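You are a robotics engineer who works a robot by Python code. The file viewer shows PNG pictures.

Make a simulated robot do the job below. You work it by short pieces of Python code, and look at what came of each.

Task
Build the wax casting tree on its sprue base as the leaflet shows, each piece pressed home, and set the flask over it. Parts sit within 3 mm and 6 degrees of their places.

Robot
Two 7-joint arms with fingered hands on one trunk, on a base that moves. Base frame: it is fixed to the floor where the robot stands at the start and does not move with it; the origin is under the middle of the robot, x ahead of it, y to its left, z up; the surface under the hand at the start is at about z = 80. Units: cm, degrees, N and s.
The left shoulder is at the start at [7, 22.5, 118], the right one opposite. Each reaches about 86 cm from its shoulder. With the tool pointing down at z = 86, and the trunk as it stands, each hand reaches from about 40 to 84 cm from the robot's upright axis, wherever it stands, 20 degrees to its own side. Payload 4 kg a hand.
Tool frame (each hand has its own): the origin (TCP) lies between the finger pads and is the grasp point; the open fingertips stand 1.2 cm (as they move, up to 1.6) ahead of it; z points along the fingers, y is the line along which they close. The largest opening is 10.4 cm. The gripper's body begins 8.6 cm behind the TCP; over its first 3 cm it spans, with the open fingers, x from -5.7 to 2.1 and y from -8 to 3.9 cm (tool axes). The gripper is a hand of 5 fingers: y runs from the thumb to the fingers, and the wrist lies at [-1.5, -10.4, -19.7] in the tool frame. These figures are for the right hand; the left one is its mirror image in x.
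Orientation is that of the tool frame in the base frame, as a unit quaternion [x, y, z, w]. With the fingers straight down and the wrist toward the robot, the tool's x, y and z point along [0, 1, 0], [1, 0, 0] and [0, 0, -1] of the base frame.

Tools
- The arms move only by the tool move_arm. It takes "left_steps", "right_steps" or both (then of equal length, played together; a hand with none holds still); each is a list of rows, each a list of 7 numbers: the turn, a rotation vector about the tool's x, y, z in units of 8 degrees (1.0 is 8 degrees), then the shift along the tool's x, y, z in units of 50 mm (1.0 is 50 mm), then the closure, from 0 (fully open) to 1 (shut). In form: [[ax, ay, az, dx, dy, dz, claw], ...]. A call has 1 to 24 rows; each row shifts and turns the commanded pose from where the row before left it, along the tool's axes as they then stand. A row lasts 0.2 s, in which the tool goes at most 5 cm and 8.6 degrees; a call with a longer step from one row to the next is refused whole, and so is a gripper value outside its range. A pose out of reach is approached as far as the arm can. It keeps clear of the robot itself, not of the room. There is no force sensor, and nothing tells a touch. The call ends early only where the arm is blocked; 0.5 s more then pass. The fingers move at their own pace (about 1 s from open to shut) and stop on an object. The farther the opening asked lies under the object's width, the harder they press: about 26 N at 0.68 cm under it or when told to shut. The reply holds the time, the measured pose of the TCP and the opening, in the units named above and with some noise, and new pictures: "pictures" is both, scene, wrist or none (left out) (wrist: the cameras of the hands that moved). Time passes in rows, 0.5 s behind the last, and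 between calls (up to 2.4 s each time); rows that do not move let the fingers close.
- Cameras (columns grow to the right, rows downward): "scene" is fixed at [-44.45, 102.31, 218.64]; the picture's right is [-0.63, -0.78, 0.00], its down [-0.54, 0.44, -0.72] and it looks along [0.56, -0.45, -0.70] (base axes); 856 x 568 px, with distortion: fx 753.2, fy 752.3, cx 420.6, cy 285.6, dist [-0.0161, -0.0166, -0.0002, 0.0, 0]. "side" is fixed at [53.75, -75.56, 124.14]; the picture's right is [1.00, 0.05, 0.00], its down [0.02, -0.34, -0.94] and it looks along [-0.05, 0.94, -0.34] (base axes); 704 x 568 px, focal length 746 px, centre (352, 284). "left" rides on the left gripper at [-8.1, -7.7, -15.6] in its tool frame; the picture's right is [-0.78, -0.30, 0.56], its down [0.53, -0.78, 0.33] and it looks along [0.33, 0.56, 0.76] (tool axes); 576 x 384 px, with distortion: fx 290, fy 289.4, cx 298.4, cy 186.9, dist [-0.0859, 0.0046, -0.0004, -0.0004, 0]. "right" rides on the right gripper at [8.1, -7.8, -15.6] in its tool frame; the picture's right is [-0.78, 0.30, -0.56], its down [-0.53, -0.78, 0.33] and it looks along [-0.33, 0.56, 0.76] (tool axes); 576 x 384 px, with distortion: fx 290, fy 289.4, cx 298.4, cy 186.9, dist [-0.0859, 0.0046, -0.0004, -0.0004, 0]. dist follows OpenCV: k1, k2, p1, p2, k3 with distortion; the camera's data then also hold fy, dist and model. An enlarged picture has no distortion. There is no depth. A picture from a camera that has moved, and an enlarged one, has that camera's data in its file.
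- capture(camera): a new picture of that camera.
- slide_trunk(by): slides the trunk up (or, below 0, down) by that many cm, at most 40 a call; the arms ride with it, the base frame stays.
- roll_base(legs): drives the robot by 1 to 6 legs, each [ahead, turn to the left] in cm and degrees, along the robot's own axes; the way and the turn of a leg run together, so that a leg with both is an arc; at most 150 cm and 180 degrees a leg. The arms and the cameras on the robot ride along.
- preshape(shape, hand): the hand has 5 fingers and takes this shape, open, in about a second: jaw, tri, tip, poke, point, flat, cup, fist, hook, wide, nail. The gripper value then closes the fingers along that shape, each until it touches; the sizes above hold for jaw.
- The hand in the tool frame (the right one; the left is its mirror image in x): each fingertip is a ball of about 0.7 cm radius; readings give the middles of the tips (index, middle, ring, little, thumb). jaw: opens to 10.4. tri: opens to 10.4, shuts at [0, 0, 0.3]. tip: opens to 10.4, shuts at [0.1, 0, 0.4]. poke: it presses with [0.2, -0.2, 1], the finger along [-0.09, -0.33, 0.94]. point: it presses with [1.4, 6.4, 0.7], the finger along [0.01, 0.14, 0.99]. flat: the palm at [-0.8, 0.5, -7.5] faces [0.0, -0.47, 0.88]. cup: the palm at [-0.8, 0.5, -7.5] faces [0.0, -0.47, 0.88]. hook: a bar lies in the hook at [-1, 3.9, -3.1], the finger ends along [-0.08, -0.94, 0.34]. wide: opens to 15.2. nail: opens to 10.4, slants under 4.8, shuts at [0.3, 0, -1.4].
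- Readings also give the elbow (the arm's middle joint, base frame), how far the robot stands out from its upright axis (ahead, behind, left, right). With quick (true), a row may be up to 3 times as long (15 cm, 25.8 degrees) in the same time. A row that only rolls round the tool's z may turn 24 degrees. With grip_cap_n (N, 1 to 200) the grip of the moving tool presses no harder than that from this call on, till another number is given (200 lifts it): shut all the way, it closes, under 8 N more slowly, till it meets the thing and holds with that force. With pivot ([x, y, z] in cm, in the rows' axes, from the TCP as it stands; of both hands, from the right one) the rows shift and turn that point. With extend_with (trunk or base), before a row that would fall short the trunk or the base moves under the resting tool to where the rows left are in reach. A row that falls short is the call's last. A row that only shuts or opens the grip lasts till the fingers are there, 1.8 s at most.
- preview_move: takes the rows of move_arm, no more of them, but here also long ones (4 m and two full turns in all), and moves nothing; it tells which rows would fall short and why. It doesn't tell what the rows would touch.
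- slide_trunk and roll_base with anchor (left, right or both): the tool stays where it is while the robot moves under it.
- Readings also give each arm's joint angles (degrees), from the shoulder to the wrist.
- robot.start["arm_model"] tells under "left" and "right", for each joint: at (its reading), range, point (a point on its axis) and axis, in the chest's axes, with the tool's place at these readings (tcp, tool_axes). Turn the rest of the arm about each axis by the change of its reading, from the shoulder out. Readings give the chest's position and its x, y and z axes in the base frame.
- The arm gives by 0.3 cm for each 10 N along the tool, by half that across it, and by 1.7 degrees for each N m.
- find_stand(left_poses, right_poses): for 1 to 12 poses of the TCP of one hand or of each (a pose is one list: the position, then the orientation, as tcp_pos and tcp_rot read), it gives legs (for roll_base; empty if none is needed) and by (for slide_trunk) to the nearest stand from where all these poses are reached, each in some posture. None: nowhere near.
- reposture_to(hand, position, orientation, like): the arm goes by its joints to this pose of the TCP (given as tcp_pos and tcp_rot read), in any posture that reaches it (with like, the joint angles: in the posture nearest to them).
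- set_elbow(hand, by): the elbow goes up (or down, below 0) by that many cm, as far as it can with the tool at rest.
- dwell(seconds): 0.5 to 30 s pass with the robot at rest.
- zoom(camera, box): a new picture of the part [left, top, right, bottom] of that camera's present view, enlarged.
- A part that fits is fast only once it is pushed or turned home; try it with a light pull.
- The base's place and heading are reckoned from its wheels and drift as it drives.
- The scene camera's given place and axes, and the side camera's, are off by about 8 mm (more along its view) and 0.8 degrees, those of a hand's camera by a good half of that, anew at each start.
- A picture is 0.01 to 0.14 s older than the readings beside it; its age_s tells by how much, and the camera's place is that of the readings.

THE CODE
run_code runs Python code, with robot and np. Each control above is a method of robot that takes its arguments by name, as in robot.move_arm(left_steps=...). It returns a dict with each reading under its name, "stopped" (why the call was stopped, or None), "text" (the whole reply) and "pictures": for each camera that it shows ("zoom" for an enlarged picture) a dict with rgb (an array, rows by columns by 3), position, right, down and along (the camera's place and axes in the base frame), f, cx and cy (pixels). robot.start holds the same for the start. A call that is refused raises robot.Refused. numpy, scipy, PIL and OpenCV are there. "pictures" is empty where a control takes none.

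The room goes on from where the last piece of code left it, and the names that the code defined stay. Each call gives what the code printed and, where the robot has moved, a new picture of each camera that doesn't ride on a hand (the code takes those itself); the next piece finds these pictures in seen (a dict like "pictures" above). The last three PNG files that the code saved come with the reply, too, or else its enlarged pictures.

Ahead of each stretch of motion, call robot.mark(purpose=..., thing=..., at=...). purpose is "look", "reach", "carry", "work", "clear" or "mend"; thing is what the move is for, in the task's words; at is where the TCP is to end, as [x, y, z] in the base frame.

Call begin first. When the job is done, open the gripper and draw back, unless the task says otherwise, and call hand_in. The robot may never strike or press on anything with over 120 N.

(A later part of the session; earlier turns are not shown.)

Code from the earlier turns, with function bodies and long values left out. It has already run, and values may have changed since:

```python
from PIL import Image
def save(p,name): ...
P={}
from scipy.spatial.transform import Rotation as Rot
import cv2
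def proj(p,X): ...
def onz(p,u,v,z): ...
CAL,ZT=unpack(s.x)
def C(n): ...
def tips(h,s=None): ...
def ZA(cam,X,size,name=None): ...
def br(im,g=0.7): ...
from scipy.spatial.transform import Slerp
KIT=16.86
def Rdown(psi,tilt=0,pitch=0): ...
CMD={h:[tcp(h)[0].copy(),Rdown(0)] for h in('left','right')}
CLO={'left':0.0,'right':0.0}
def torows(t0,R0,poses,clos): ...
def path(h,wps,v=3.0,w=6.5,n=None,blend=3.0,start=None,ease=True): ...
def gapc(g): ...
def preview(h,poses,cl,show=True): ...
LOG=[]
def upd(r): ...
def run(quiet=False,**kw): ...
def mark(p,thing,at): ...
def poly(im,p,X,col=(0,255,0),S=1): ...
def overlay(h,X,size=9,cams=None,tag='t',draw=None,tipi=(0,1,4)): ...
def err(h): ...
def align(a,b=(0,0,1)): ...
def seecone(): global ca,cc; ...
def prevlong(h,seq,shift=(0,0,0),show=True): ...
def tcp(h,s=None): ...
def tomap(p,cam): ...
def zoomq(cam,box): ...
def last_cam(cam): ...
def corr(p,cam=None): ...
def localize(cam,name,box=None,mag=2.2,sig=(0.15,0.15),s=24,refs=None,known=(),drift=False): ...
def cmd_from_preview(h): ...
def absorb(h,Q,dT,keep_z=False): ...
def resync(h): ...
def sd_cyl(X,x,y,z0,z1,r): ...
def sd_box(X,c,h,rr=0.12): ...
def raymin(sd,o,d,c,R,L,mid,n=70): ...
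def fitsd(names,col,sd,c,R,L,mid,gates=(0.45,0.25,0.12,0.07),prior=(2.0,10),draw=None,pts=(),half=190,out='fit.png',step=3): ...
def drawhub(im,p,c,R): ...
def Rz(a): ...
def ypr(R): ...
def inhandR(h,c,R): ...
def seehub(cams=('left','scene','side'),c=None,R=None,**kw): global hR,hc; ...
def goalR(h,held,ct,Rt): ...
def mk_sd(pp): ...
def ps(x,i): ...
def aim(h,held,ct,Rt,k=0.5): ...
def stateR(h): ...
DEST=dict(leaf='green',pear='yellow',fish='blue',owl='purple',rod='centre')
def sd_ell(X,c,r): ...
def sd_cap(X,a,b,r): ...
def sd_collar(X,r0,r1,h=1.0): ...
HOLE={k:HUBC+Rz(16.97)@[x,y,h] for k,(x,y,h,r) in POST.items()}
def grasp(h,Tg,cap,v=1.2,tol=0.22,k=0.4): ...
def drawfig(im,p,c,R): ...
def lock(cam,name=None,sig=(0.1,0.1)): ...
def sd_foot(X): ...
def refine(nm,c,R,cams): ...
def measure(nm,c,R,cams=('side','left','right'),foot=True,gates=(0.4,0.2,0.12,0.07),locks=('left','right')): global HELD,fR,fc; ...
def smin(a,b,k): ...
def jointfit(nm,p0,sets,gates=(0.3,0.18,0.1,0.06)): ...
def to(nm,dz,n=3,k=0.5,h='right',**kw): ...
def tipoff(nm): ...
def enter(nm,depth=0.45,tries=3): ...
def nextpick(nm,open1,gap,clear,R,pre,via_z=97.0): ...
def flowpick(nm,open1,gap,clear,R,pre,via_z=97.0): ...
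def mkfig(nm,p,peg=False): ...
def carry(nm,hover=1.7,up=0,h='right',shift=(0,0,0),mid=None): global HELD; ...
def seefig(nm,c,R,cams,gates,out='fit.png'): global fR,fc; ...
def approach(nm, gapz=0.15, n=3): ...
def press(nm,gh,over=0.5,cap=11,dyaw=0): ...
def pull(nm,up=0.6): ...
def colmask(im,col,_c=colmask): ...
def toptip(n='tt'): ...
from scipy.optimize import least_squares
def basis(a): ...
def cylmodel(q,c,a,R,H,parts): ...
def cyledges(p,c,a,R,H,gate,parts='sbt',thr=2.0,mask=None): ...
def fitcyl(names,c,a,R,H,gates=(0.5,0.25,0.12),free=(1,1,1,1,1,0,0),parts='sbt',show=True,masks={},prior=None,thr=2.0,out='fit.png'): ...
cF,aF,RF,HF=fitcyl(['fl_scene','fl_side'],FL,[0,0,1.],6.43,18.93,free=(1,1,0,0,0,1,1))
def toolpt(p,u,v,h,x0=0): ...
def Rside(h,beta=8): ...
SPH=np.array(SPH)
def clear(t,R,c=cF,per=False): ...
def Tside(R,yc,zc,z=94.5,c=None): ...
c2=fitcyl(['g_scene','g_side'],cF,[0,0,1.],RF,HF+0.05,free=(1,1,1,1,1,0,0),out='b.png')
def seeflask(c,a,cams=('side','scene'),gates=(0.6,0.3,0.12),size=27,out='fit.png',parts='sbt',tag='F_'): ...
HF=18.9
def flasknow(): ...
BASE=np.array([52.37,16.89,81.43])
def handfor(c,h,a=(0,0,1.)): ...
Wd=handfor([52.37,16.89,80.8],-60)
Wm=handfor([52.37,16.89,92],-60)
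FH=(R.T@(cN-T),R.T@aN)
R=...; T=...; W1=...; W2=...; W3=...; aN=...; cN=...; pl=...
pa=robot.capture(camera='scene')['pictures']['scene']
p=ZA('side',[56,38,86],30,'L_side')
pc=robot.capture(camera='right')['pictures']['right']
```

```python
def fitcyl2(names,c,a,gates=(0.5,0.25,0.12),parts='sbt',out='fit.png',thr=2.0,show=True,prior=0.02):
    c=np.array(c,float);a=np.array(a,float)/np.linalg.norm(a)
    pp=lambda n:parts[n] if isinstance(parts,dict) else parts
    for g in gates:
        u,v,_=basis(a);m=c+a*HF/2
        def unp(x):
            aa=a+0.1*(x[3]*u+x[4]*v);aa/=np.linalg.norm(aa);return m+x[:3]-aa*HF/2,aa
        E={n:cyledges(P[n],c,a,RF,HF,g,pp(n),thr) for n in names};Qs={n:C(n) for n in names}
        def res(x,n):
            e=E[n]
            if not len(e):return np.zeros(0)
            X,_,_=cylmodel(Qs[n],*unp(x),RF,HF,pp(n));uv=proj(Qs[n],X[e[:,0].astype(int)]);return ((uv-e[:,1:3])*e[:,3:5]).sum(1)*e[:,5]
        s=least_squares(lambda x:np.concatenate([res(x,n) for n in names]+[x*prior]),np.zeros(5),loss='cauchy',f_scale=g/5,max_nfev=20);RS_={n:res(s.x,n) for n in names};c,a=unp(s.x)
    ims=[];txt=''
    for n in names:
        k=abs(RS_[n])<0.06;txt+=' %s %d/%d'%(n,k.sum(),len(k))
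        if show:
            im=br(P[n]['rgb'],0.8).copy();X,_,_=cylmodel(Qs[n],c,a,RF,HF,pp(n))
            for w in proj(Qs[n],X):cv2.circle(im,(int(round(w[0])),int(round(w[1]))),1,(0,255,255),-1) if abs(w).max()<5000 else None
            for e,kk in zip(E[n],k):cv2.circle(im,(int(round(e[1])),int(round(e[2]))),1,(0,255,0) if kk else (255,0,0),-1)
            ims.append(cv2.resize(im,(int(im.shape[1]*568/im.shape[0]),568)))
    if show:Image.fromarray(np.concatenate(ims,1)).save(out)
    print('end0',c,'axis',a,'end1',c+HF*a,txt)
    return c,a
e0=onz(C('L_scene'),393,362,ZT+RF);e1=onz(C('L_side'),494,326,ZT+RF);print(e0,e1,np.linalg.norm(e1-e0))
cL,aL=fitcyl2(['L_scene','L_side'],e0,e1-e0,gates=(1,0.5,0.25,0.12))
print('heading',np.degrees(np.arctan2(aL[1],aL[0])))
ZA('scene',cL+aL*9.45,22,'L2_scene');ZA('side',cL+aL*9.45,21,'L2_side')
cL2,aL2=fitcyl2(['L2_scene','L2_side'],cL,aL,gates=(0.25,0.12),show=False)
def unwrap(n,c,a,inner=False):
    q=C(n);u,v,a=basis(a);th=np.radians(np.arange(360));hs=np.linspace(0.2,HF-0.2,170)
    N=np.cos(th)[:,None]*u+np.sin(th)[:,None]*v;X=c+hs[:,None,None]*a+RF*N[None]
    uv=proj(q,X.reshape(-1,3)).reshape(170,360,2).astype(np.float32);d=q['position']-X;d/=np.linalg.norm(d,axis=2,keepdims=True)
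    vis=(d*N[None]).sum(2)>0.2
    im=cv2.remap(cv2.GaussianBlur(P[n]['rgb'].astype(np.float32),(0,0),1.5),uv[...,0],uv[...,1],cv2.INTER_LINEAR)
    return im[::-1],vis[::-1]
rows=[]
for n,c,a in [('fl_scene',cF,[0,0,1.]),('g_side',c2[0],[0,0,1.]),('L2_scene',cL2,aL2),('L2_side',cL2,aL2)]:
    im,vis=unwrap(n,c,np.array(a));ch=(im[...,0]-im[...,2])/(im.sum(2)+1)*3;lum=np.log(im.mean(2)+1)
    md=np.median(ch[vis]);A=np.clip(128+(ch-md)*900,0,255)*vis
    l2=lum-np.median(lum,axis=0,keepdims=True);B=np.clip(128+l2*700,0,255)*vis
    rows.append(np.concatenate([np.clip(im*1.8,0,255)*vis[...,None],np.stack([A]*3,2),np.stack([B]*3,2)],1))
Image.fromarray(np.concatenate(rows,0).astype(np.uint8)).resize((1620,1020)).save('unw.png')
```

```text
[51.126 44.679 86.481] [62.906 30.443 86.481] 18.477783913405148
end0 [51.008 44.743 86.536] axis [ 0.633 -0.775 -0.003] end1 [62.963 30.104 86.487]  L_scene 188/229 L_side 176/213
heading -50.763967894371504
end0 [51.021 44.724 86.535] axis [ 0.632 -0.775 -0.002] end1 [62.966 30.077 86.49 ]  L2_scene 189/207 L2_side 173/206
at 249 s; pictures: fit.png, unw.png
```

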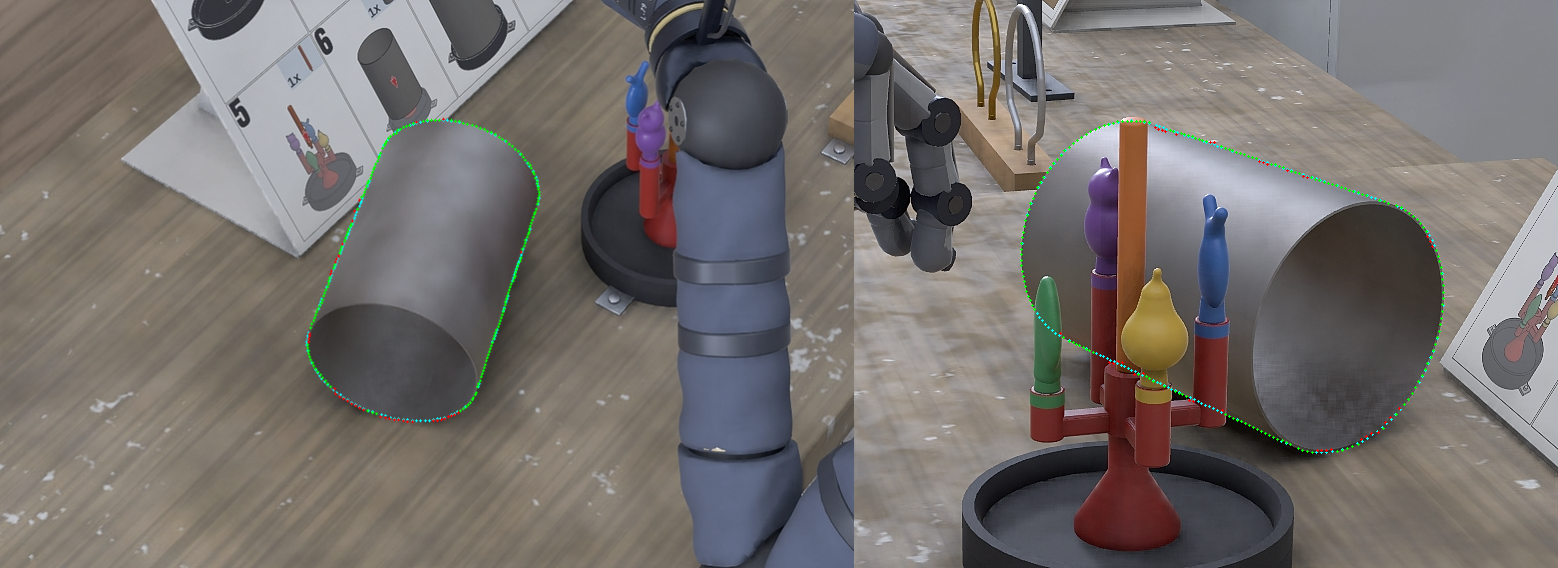

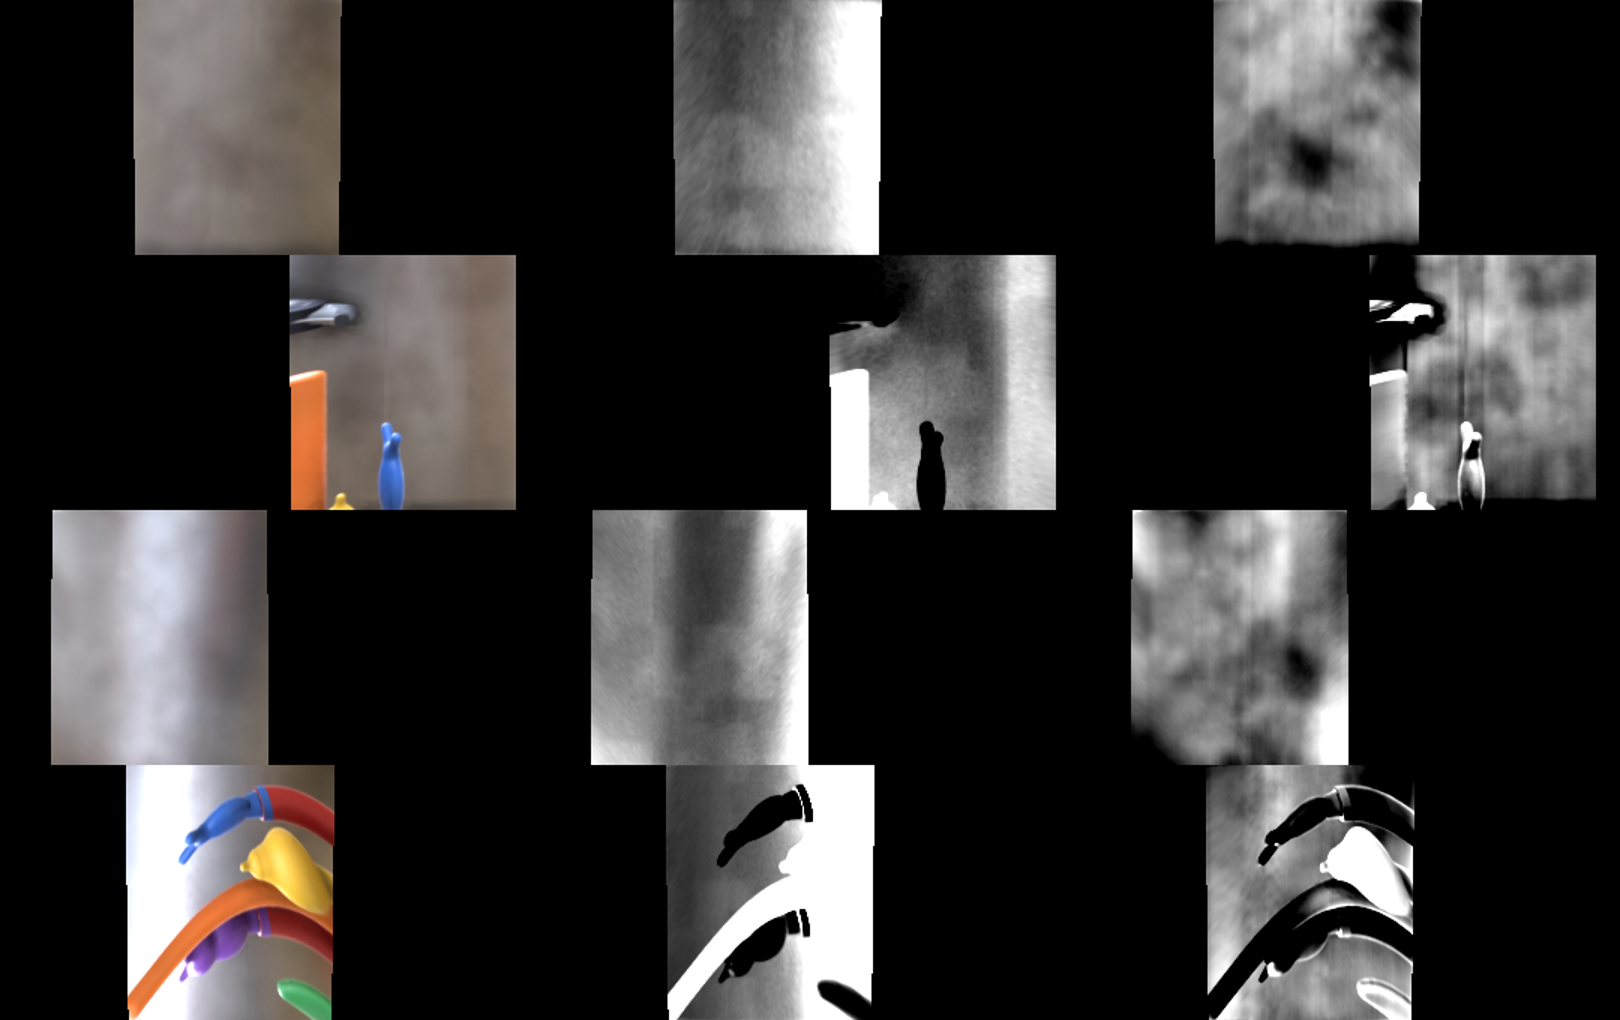

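```python
for nm in ('leaf','pear','fish','owl','rod'):
    seefig(nm,HOLE[DEST[nm]].copy(),Rz(KIT),('side','right'),gates=(0.2,0.1,0.06),out='f_%s.png'%nm)
p=robot.capture(camera='scene')['pictures']['scene'];q=corr(p,'scene')
for uv in[(361,541),(420,468),(520,343),(597,242),(133,387)]:print('table edge',onz(q,*uv,ZT))
DL=np.r_[aL2[:2],0];DL/=np.linalg.norm(DL);PSL=np.degrees(np.arctan2(DL[1],DL[0]));E0=np.r_[cL2[:2],ZT];print(DL,PSL,E0)
UP=np.array([0,0,1.])
def arcpose(th,pit,dep=2.0,lift=0):
    t=np.radians(th);ax=np.cos(t)*DL+np.sin(t)*UP;n=-np.sin(t)*DL+np.cos(t)*UP
    Q=E0+(HF-dep)*ax+(2*RF-0.07)*n+lift*UP;R=Rdown(PSL,0,pit)
    return Q-R@np.array([0.1,0,0.35]),R
t0,R0=CMD['left']
for pit in (30,40,45,55):
    Rp=Rdown(PSL,0,pit);print('pitch',pit,'turn',np.degrees(Rot.from_matrix(R0.T@Rp).magnitude()))
    sl=Slerp([0,1],Rot.from_matrix([R0,Rp]));A=arcpose(0,pit)
    seq=[(t0*(1-s)+s*(A[0]+4*DL+[0,0,12]),sl(s).as_matrix()) for s in(0.2,0.4,0.6,0.8,1)]+[(A[0]+4*DL,Rp),A]+[arcpose(th,min(pit,pit*(1-th/90))) for th in(20,40,60,75,90)]
    for dz in(0,10):prevlong('left',seq,shift=np.array([0,0,dz]))
```

```text
t_side 242 of 350 rms 0.022 mean -0.001
   t_right 234 of 325 rms 0.024 mean 0.013
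leaf [48.848 15.769 88.524] yaw 18.88 lean x -0.09 y -0.04 shoulder off [-0.011 -0.038  0.112] tip off [-0.009 -0.038 -0.918]
   t_side 281 of 1237 rms 0.024 mean 0.012
   t_right 249 of 903 rms 0.017 mean -0.004
pear [53.447 13.338 89.797] yaw 16.54 lean x 0.12 y 0.34 shoulder off [-0.018 -0.017  0.084] tip off [-0.02  -0.023 -0.946]
   t_side 265 of 371 rms 0.019 mean 0.000
   t_right 289 of 363 rms 0.021 mean 0.005
fish [55.917 17.966 91.064] yaw 14.09 lean x 0.04 y -0.08 shoulder off [-0.     0.004  0.052] tip off [-0.001  0.006 -0.978]
   t_side 145 of 455 rms 0.024 mean 0.000
   t_right 234 of 460 rms 0.024 mean 0.005
owl [51.273 20.433 92.367] yaw 16.22 lean x 0.36 y -0.23 shoulder off [-0.038  0.019  0.055] tip off [-0.044  0.024 -0.975]
   t_side 394 of 943 rms 0.014 mean 0.011
   t_right 257 of 658 rms 0.017 mean 0.008
rod [52.347 16.847 89.057] yaw 16.91 lean x 0.16 y 0.30 shoulder off [-0.04  -0.037  0.045] tip off [-0.043 -0.043 -0.985]
table edge [16.586 67.334 80.045]
table edge [22.222 47.964 80.045]
table edge [34.37   6.797 80.045]
table edge [ 48.029 -36.53   80.045]
table edge [80.68  86.648 80.045]
[ 0.632 -0.775  0.   ] -50.80054251196154 [51.021 44.724 80.045]
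pitch 30 turn 132.3239339035706
    every row is in reach
    every row is in reach
pitch 40 turn 138.95527951811684
    every row is in reach
    every row is in reach
pitch 45 turn 142.34061604263547
    every row is in reach
    every row is in reach
pitch 55 turn 149.22641805183395
    left hand would fall short: row 5, 6 (row 5: the arm is stretched; short by 2.2 cm and 15.0 degrees; another posture of the arm reaches the last pose; with extend_with the robot looks for a place from which the rows are in reach)
    left hand would fall short: row 5, 6, 7 (row 5: the arm is stretched; short by 1.5 cm and 10.0 degrees; another posture of the arm reaches the last pose; with extend_with the robot looks for a place from which the rows are in reach)
at 264 s; pictures: scene, side, f_fish.png, f_owl.png, f_rod.png
```

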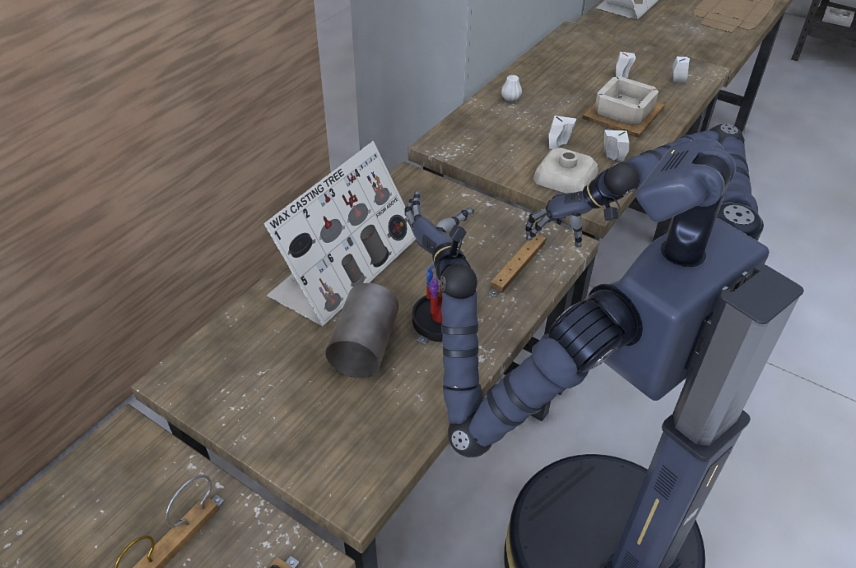

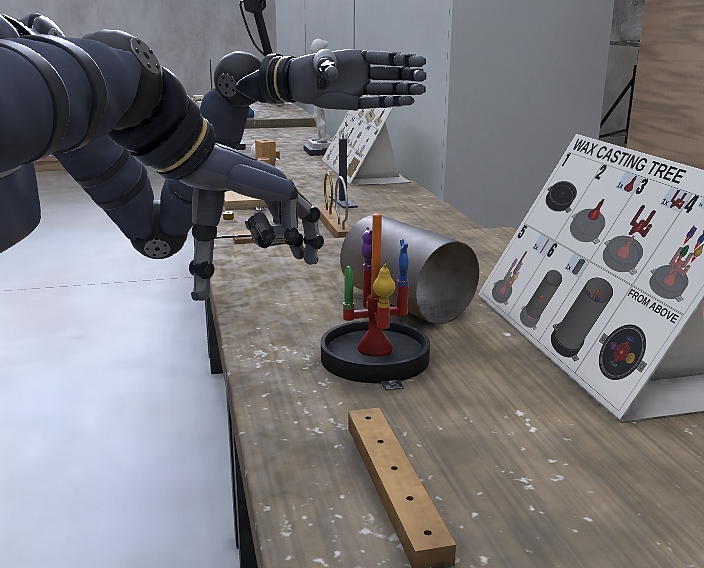

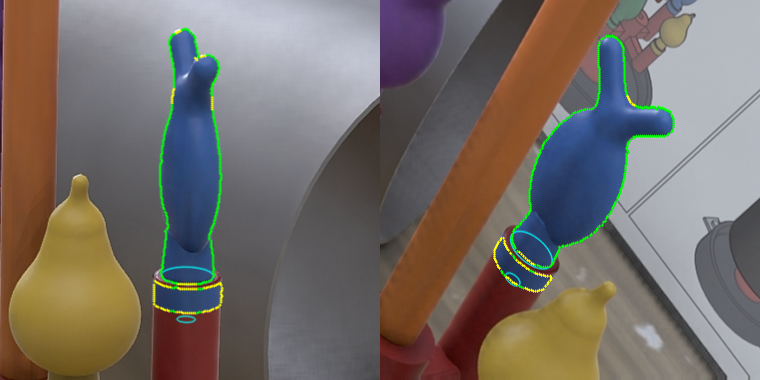

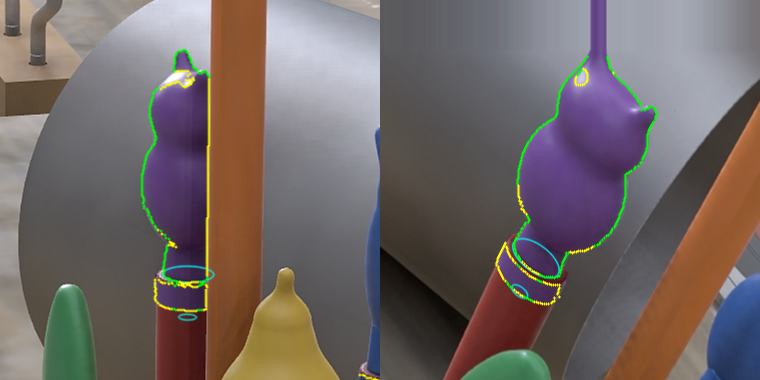

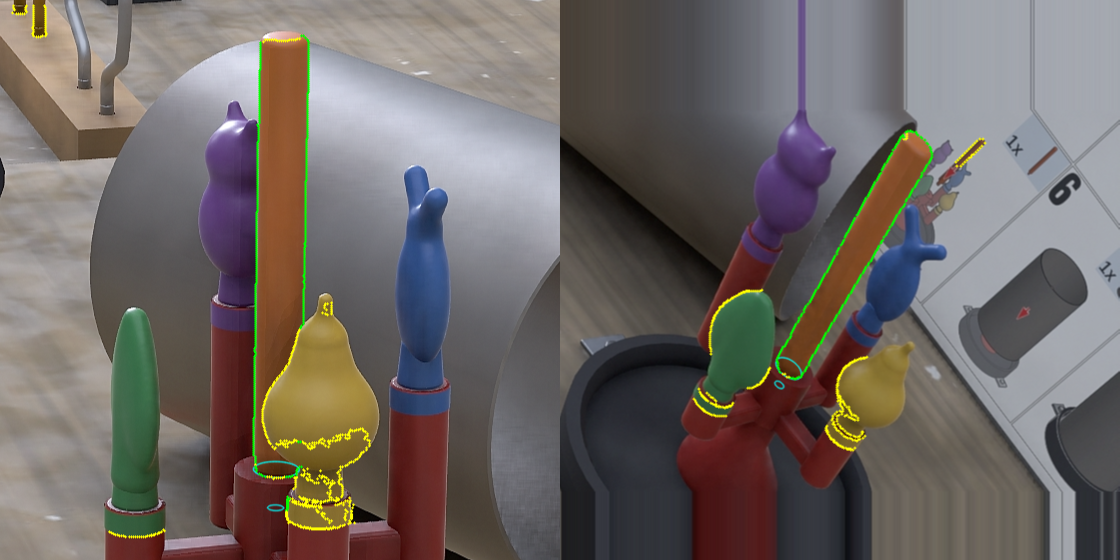

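```python
LA,LB,LC=np.array([69.1,41.3,80]),np.array([80.8,1.3,80]),np.array([83.1,45.7,106.4]);LN=np.cross(LB-LA,LC-LA);LN/=np.linalg.norm(LN);LN*=np.sign(LN[2])
def room(t,R):
    X=t+SPH[:,:3]@R.T;dr=np.linalg.norm(X[:,:2]-BASE[:2],axis=1)-5.2;dz=X[:,2]-100.3
    d=np.where((dr>0)&(dz>0),np.hypot(dr,dz),np.maximum(dr,dz))-SPH[:,3]
    return d.min(),((X-LA)@LN-SPH[:,3]).min()
def arcpose(th,pit,dep=2.3,lift=0):
    t=np.radians(th);ax=np.cos(t)*DL+np.sin(t)*UP;n=-np.sin(t)*DL+np.cos(t)*UP
    Q=E0+(HF-dep)*ax+(2*RF-0.1)*n+lift*UP;R=Rdown(PSL,0,pit)
    return Q-R@np.array([0,0,0.35]),R
A,Rp=arcpose(0,45);t0,R0=CMD['left']
sl=Slerp([0,1],Rot.from_matrix([R0,Rp]));cg=gapc(4.2)
pl=path('left',[(A+2*DL+[-2,-1,12],sl(0.75).as_matrix(),cg),(A+3*DL+[0,0,4],Rp,cg),(A+2.5*DL,Rp,cg)],v=3,w=7.2,blend=2,start=(t0,R0,0))
for t,Rr_ in pl[0][::2]:print(t,'tree %.1f leaflet %.1f'%room(t,Rr_))
print(len(pl[0]),A)
txt=prevlong('left',pl[0][1::2]+[pl[0][-1],(A,Rp)]+[arcpose(th,p_) for th,p_ in((20,44),(40,39),(60,28),(75,15),(90,0))])
```

```text
[ 52.154  18.059 117.751] tree 12.9 leaflet 29.5
[ 52.726  18.78  116.925] tree 13.1 leaflet 28.3
[ 53.696  20.002 115.523] tree 13.6 leaflet 26.3
[ 54.795  21.386 113.935] tree 13.0 leaflet 24.1
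[ 55.894  22.77  112.347] tree 12.2 leaflet 21.9
[ 56.992  24.154 110.759] tree 11.9 leaflet 19.8
[ 58.091  25.538 109.171] tree 12.2 leaflet 17.8
[ 59.19   26.923 107.583] tree 12.0 leaflet 15.8
[ 60.289  28.307 105.995] tree 11.3 leaflet 13.9
[ 61.336  29.153 103.839] tree 10.7 leaflet 12.0
[ 62.309  29.236 100.88 ] tree 10.5 leaflet 9.9
[63.258 29.321 97.952] tree 10.4 leaflet 7.9
[63.393 29.554 94.888] tree 8.7 leaflet 6.4
[63.249 29.731 93.064] tree 6.9 leaflet 5.6
27 [61.669 31.668 93.064]
    every row is in reach
at 266 s; pictures: scene, side
```

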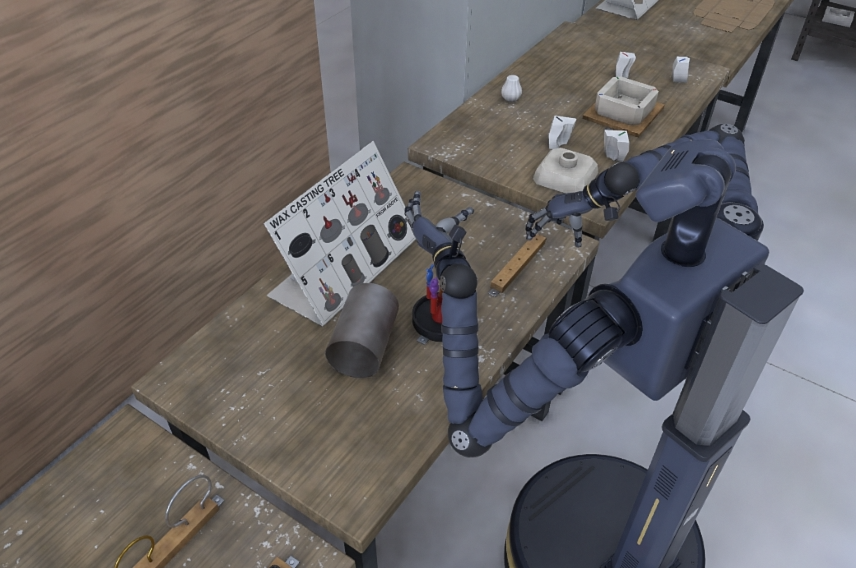

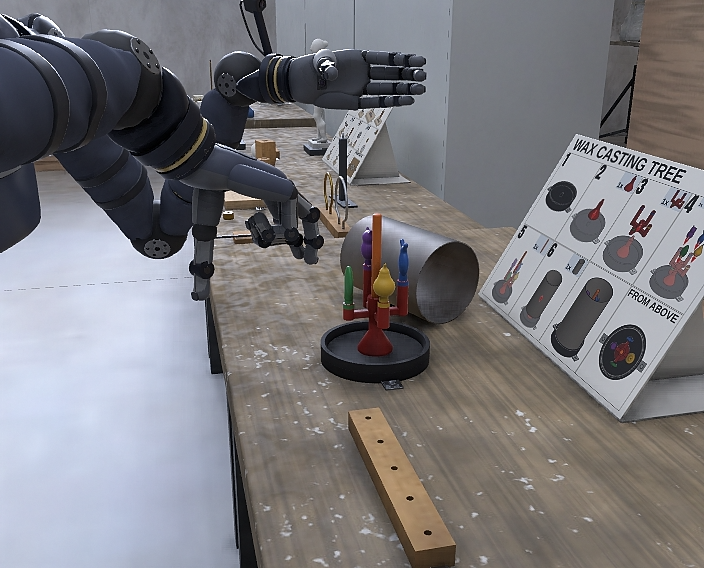

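```python
mark('mend','flask',A)
r=robot.preshape(shape='tri',hand='left');upd(r);CLO['left']=0
pl=path('left',[(A+2*DL+[-2,-1,12],sl(0.75).as_matrix(),cg),(A+3*DL+[0,0,4],Rp,cg),(A+2.5*DL,Rp,cg)],v=3,w=7.2,blend=2,n=24)
rows=np.array(torows(*CMD['left'],*pl));print(np.linalg.norm(rows[:,:3],axis=1).max()*8,np.linalg.norm(rows[:,3:6],axis=1).max()*5)
r=preview('left',*pl)
if 'every row is in reach' in r['text']:
    run(left=pl)
    T,R=tcp('left')[:2]
    def dr_(im,p):
        u,v,a=basis(aL2);th=np.linspace(0,2*np.pi,73);poly(im,p,cL2+HF*aL2+RF*(np.cos(th)[:,None]*u+np.sin(th)[:,None]*v),(0,255,255),1)
    overlay('left',T,14,cams=('side','left','scene'),draw=dr_)
    tp=tips('left');E1=cL2+HF*aL2
    print('tips: along',(tp-E1)@DL,'across',(tp-E1)@np.cross(UP,DL),'height',tp[:,2])
```

```text
7.403824534414293 1.7540746950086206
every row is in reach
left fingertips at the last pose, as now bent (base frame): [[65.0, 26.3, 88.7], [66.4, 27.4, 88.6], [67.3, 28.9, 97.3], [68.2, 29.5, 97.8], [60.4, 33.2, 97.2]]
left t=272.9 tcp [63.179 29.876 93.04 ] err [-0.07   0.145 -0.024] rot err [ 0.092 -0.059 -0.077] gap 4.18 stopped None
   joints [78.9, 18.3, -63.1, 36.4, 59.9, -101.2, -37.6] elbow [38.18, 31.43, 112.63] chest [-0.22, -0.22, 117.87]
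   tips [[-0.83, 2.83, 0.43], [0.86, 2.85, 0.4], [2.62, -0.68, -5.51], [3.58, -0.78, -6.21], [0.02, -2.87, 0.32]]
tips: along [ 1.985  2.023  3.712  4.138 -1.964] across [-0.791  0.899  2.645  3.603  0.057] height [90.732 90.742 97.42  97.987 94.844]
at 274 s; pictures: scene, side, o_side.png, o_left.png, o_scene.png
```

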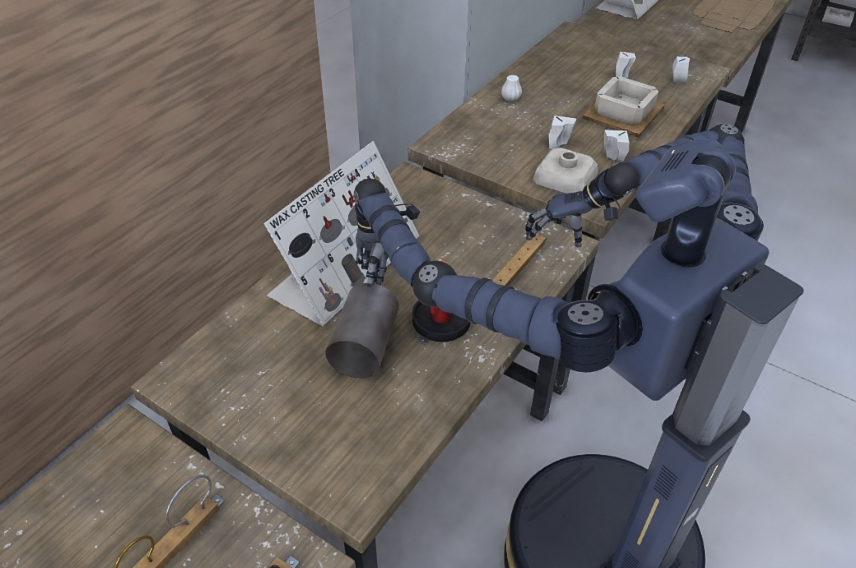

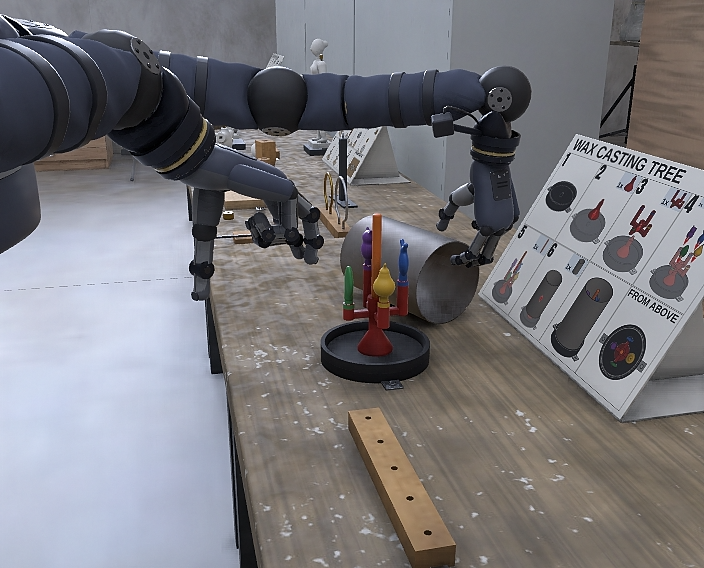

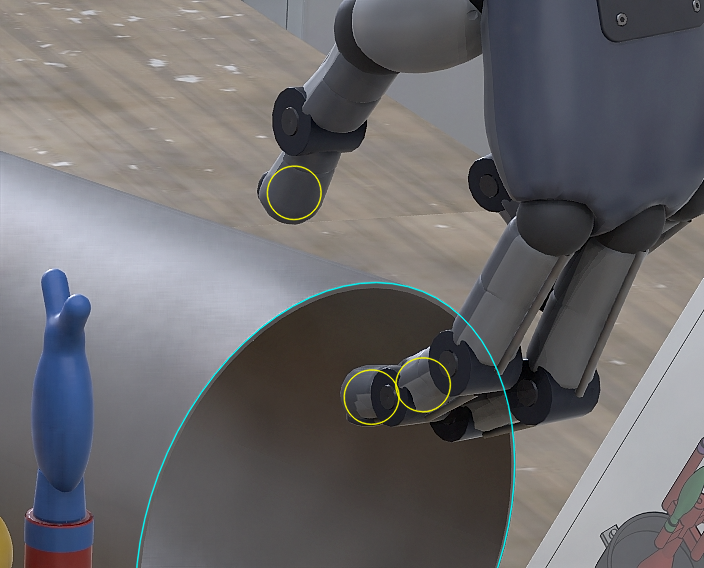

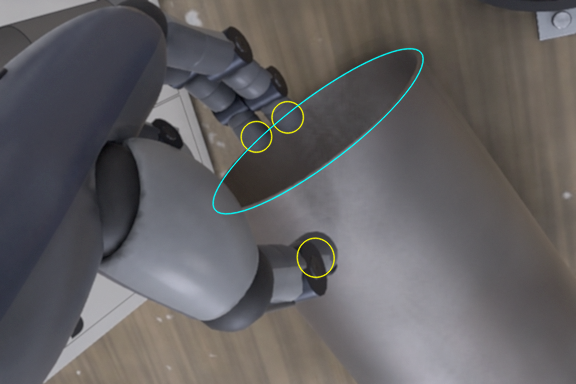

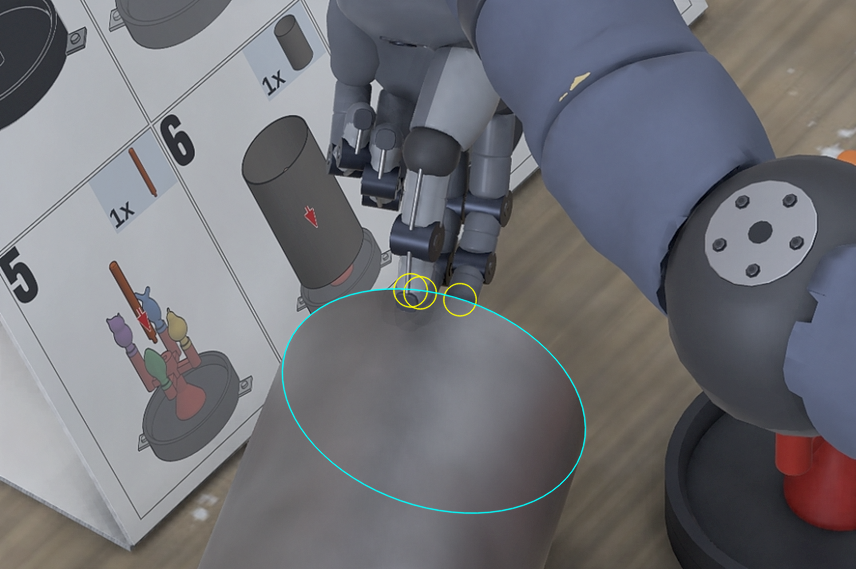

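```python
t0=CMD['left'][0].copy();d=-2.35*DL
mark('mend','flask',t0+d)
poses=[(t0+d*s,Rp) for s in(0.3,0.7,1,1,1,1,1,1)];cl=[cg,cg,cg,gapc(3.2),gapc(2.0),gapc(1.0),1,1]
run(left=(poses,cl),grip_cap_n=15)
T,R=tcp('left')[:2]
overlay('left',T,12,cams=('side','left'),draw=dr_)
tp=tips('left');print('tips: along',(tp-E1)@DL,'across',(tp-E1)@np.cross(UP,DL),'height',tp[:,2])
ZA('scene',cL+aL*9.45,22,'L3_scene');ZA('side',cL+aL*9.45,21,'L3_side')
cL3,aL3=fitcyl2(['L3_scene','L3_side'],cL2,aL2,gates=(0.4,0.25,0.12))
```

```text
left t=278.1 tcp [61.704 31.58  93.07 ] err [-0.06   0.029  0.006] rot err [ 0.283  0.167 -0.129] gap 1.28 stopped None
   joints [76.8, 23.6, -62.2, 45.1, 60.6, -103.4, -35.2] elbow [36.69, 34.26, 111.8] chest [-0.14, -0.18, 117.88]
   tips [[-0.9, 1.15, 0.3], [0.87, 1.23, 0.29], [2.49, -0.61, -6.49], [3.6, -0.62, -7.0], [-0.01, -0.61, -0.03]]
tips: along [-1.369 -1.302  2.229  2.588 -2.37 ] across [-0.929  0.841  2.448  3.557 -0.038] height [92.041 91.992 98.069 98.436 93.525]
end0 [51.462 45.204 86.495] axis [ 0.577 -0.816  0.008] end1 [62.373 29.773 86.645]  L3_scene 191/208 L3_side 170/193
at 280 s; pictures: scene, side, o_side.png, o_left.png, fit.png
```

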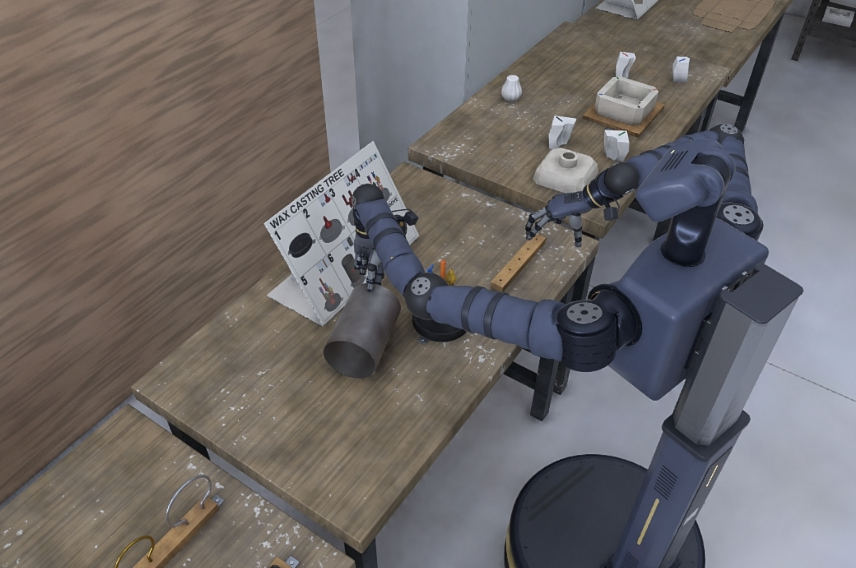

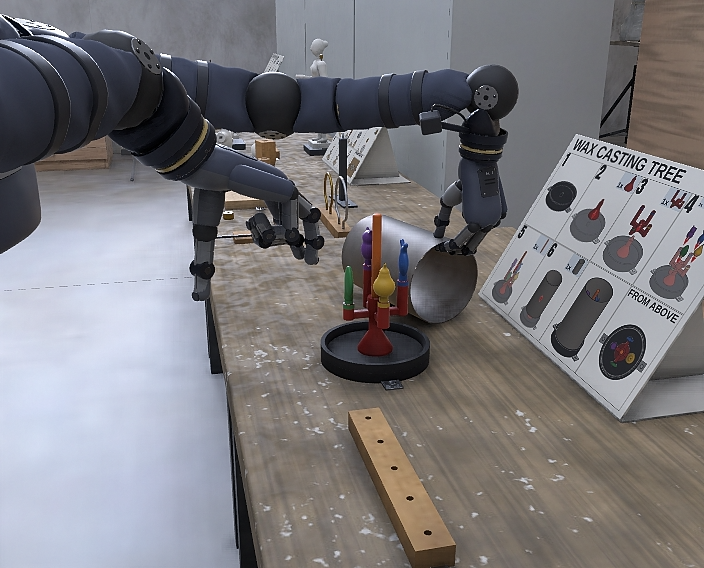

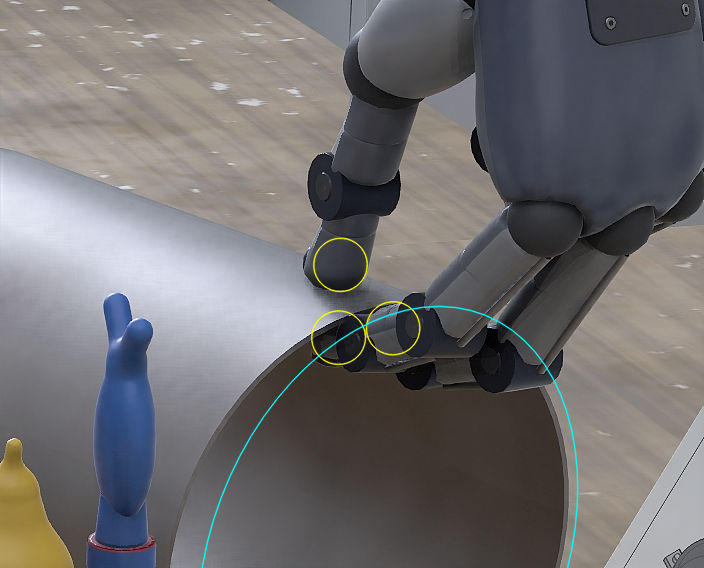

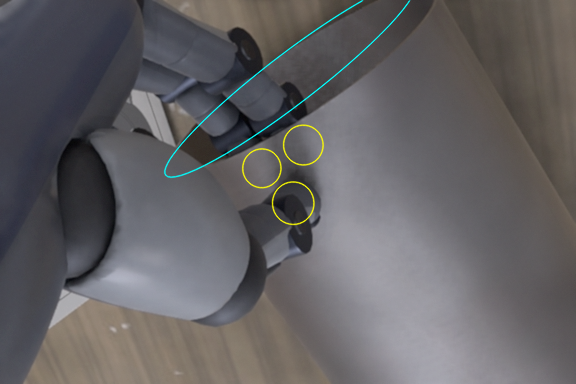

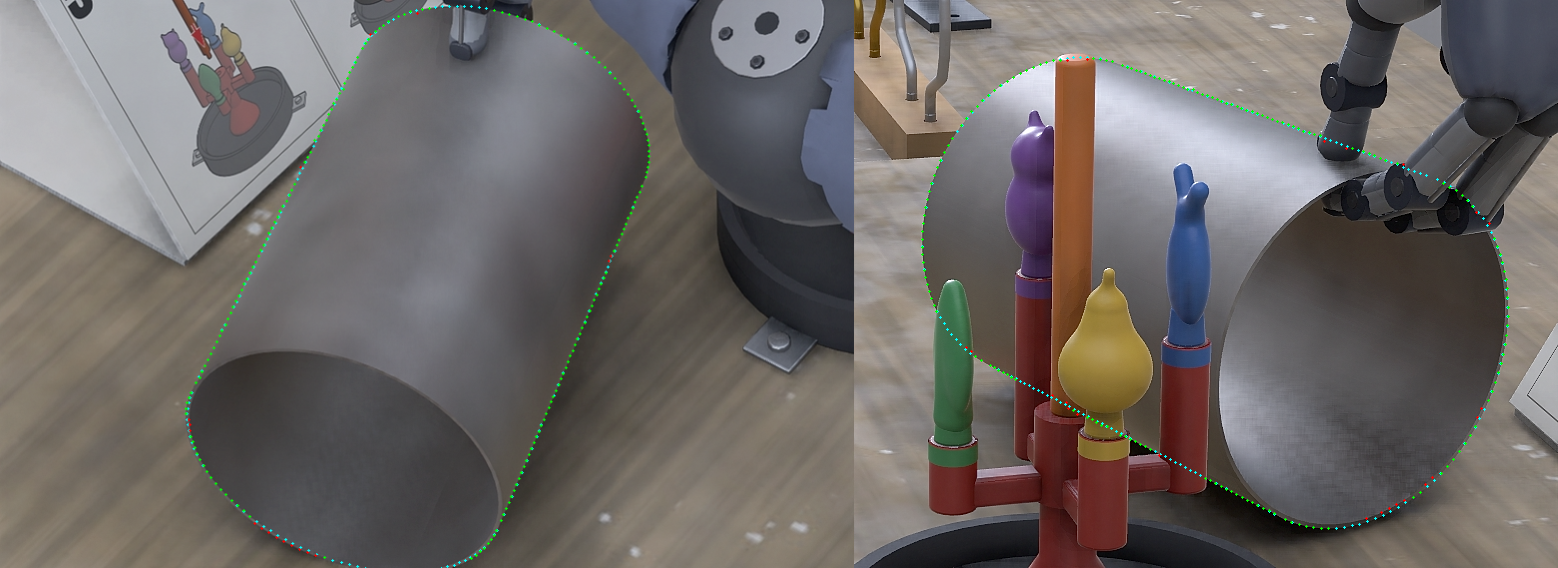

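```python
D3=np.r_[aL3[:2],0];D3/=np.linalg.norm(D3);HX=np.cross(D3,UP);PV=np.r_[cL3[:2],ZT]
th0=np.degrees(np.arcsin(aL3[2]))
t0,R0=CMD['left'][0].copy(),CMD['left'][1].copy();e0_=err('left')
pin=np.array([0,0.29,0.13]);Q0=t0+e0_+R0@pin
print('pinch in flask',(Q0-PV)@aL3,(Q0-PV)@HX,(Q0-PV)[2])
N=22;uu=np.linspace(0,1,401);vel=np.minimum(1,np.minimum(uu,1-uu)/0.25+0.12);cs=np.concatenate([[0],np.cumsum((vel[1:]+vel[:-1])/2)]);ss=np.interp(np.arange(1,N+1)/N,uu,cs/cs[-1])
poses=[]
for s in ss:
    th=s*(90-th0);Q=PV+Rot.from_rotvec(HX*np.radians(th)).as_matrix()@(Q0-PV)-[0,0,0.1*s**4]
    pit=np.interp(th,[0,15,30,45,60,75,90-th0],[45,44.5,42,37,27.5,14.5,0])
    Rr_=Rdown(PSL,0,pit);w=s
    poses.append((Q-Rr_@(pin*(1-w)+w*np.array([0,0.1,0.3]))-e0_*(1-s),Rr_))
for t,_ in poses[::3]:print(t)
print(poses[-1][0])
pl=(poses,[1]*N);r=preview('left',*pl)
if 'every row is in reach' in r['text']:
    mark('mend','flask',poses[-1][0])
    run(left=pl)
    c=PV-RF*D3;cU,aU=seeflask(c,[0,0,1.],gates=(1.5,0.8,0.3,0.12))
```

```text
pinch in flask 17.250335591713252 -0.5048528288618651 12.728054608700035
[61.626 31.745 93.38 ]
[60.384 33.5   95.787]
[57.83  37.106 99.04 ]
[ 54.806  41.376 101.076]
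[ 51.567  45.948 101.668]
[ 48.336  50.507 100.768]
[45.628 54.324 98.729]
[44.542 55.854 97.495]
[44.542 55.854 97.495]
every row is in reach
left fingertips at the last pose, as now bent (base frame): [[44.4, 54.5, 97.1], [45.8, 55.6, 97.1], [46.1, 57.8, 103.9], [46.9, 58.6, 104.5], [43.9, 56.3, 97.4]]
left t=286.7 tcp [44.697 55.503 97.59 ] err [ 0.155 -0.351  0.095] rot err [-0.031 -0.254 -0.006] gap 0.58 stopped None
   joints [47.7, 87.4, -46.5, 74.9, 122.3, -75.4, -68.9] elbow [9.23, 55.59, 116.72] chest [-0.19, -0.23, 117.91]
   tips [[-0.76, 0.88, 0.32], [0.87, 0.9, 0.32], [2.49, -0.4, -6.52], [3.77, -0.48, -7.07], [-0.05, -0.48, 0.13]]
   F_side 175 of 210 rms 0.020
   F_scene 93 of 136 rms 0.029
bottom [48.365 50.255 79.998] lean deg [-0.037  0.292] R 6.436 H 18.900 top [48.353 50.351 98.898]
at 287 s; pictures: scene, side, fit.png
```

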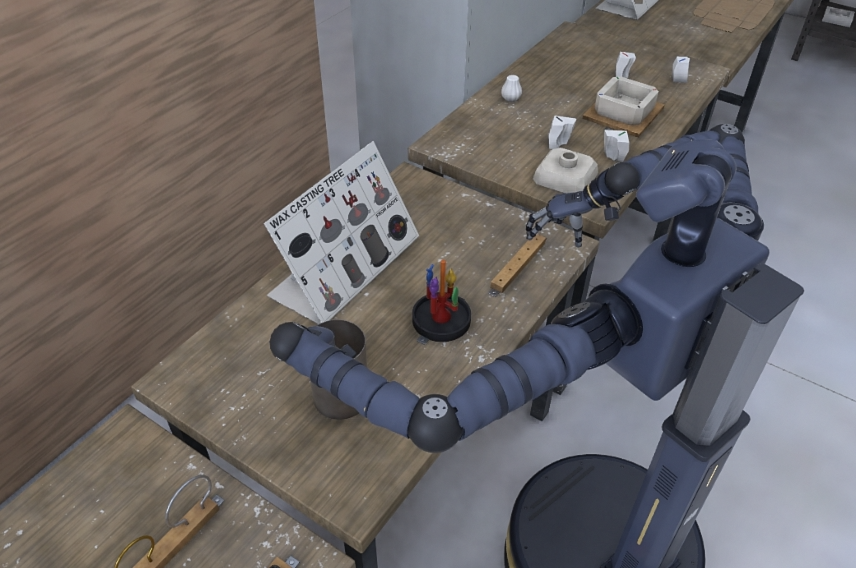

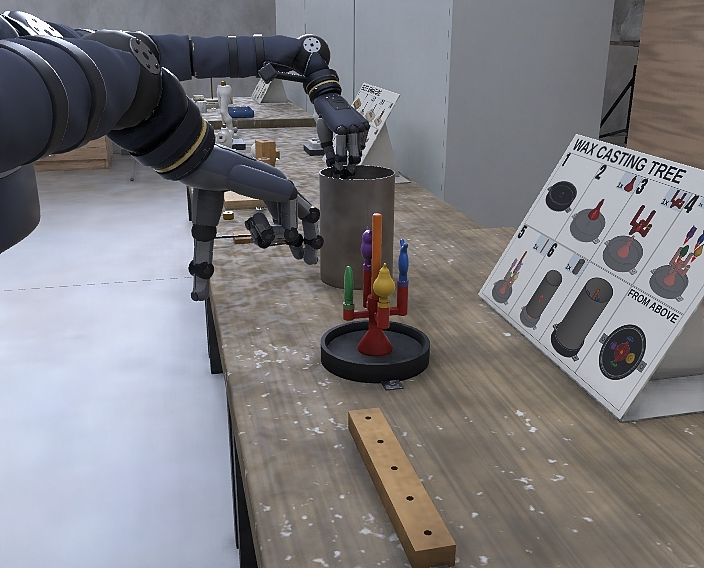

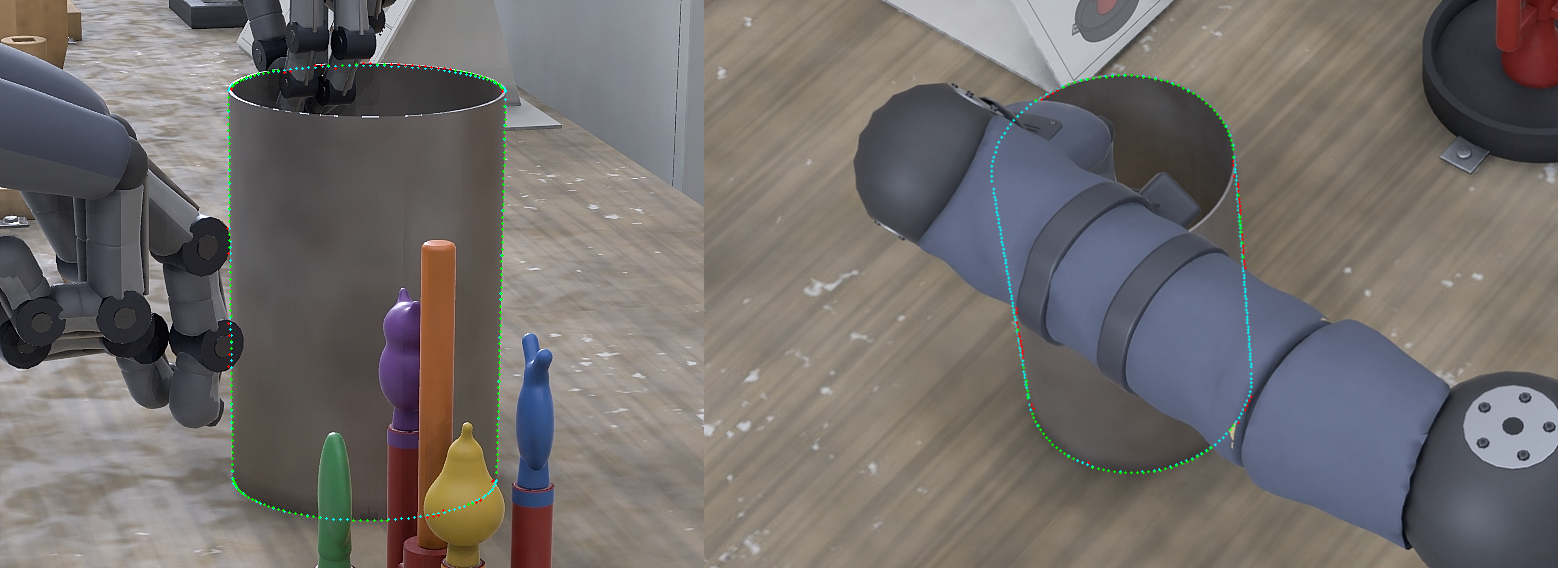

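```python
s167=[s for s in LOG if s.get('time_s')==166.7][-1]
Tq,Rq=tcp('right',s167)[:2]
def toolpt2(p,u,v,T,R,x0=0):
    q=corr(p);o=q['position'];d=onz(q,u,v,o[2]-10)-o;s=(x0-(o-T)@R[:,0])/(d@R[:,0]);return R.T@(o+s*d-T)
for k,(u,v,x0) in {'tip':(186,330,0),'ip':(168,267,-0.7),'mcp':(120,168,0.5),'mcp_in':(157,170,0.5),'meta_in1':(164,135,0.7),'meta_in2':(169,100,0.8),'meta_in3':(169,65,0.9),'meta_out':(78,90,0.8),'prox_in':(172,222,0.3)}.items():print(k,toolpt2(P['fl_side'],u,v,Tq,Rq,x0))
print(s167['right_fingertips'])
PSG=-35;PIT=10.5;RD=Rdown(PSG,0,PIT);ER=np.array([np.cos(np.radians(PSG)),np.sin(np.radians(PSG)),0])
def deep(c,dep=7.2,R=RD):
    return np.array(c)+(RF-0.065)*ER+[0,0,HF-dep]-R@np.array([0.25,0,0.33])
cU=np.array([48.36,50.28,ZT]);G=deep(cU);print(G)
t0,R0=CMD['left']
seq=[(t0+[0,0,4],R0),(G+[0,0,10],RD),(G,RD),(G+[0,0,11],RD),(G+[0,0,23],RD),(deep([51,33,103]),RD),(deep([52.37,16.89,103]),RD),(deep([52.37,16.89,92]),RD),(deep([52.37,16.89,80.6]),RD)]
txt=prevlong('left',seq)
```

```text
tip [ 0.    -0.998  0.546]
ip [-0.7   -1.742 -1.723]
mcp [ 0.5   -2.929 -4.661]
mcp_in [ 0.5   -1.751 -4.516]
meta_in1 [ 0.7   -1.463 -5.554]
meta_in2 [ 0.8   -1.265 -6.615]
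meta_in3 [ 0.9   -1.228 -7.679]
meta_out [ 0.8   -4.14  -7.106]
prox_in [ 0.3   -1.339 -2.885]
[[0.9, 0.38, 0.49], [-0.76, 1.13, 0.4], [-2.56, -0.6, -5.94], [-3.57, -0.64, -6.52], [0.02, -1.02, 0.3]]
[53.484 46.387 92.069]
    every row is in reach
at 289 s; pictures: scene, side
```

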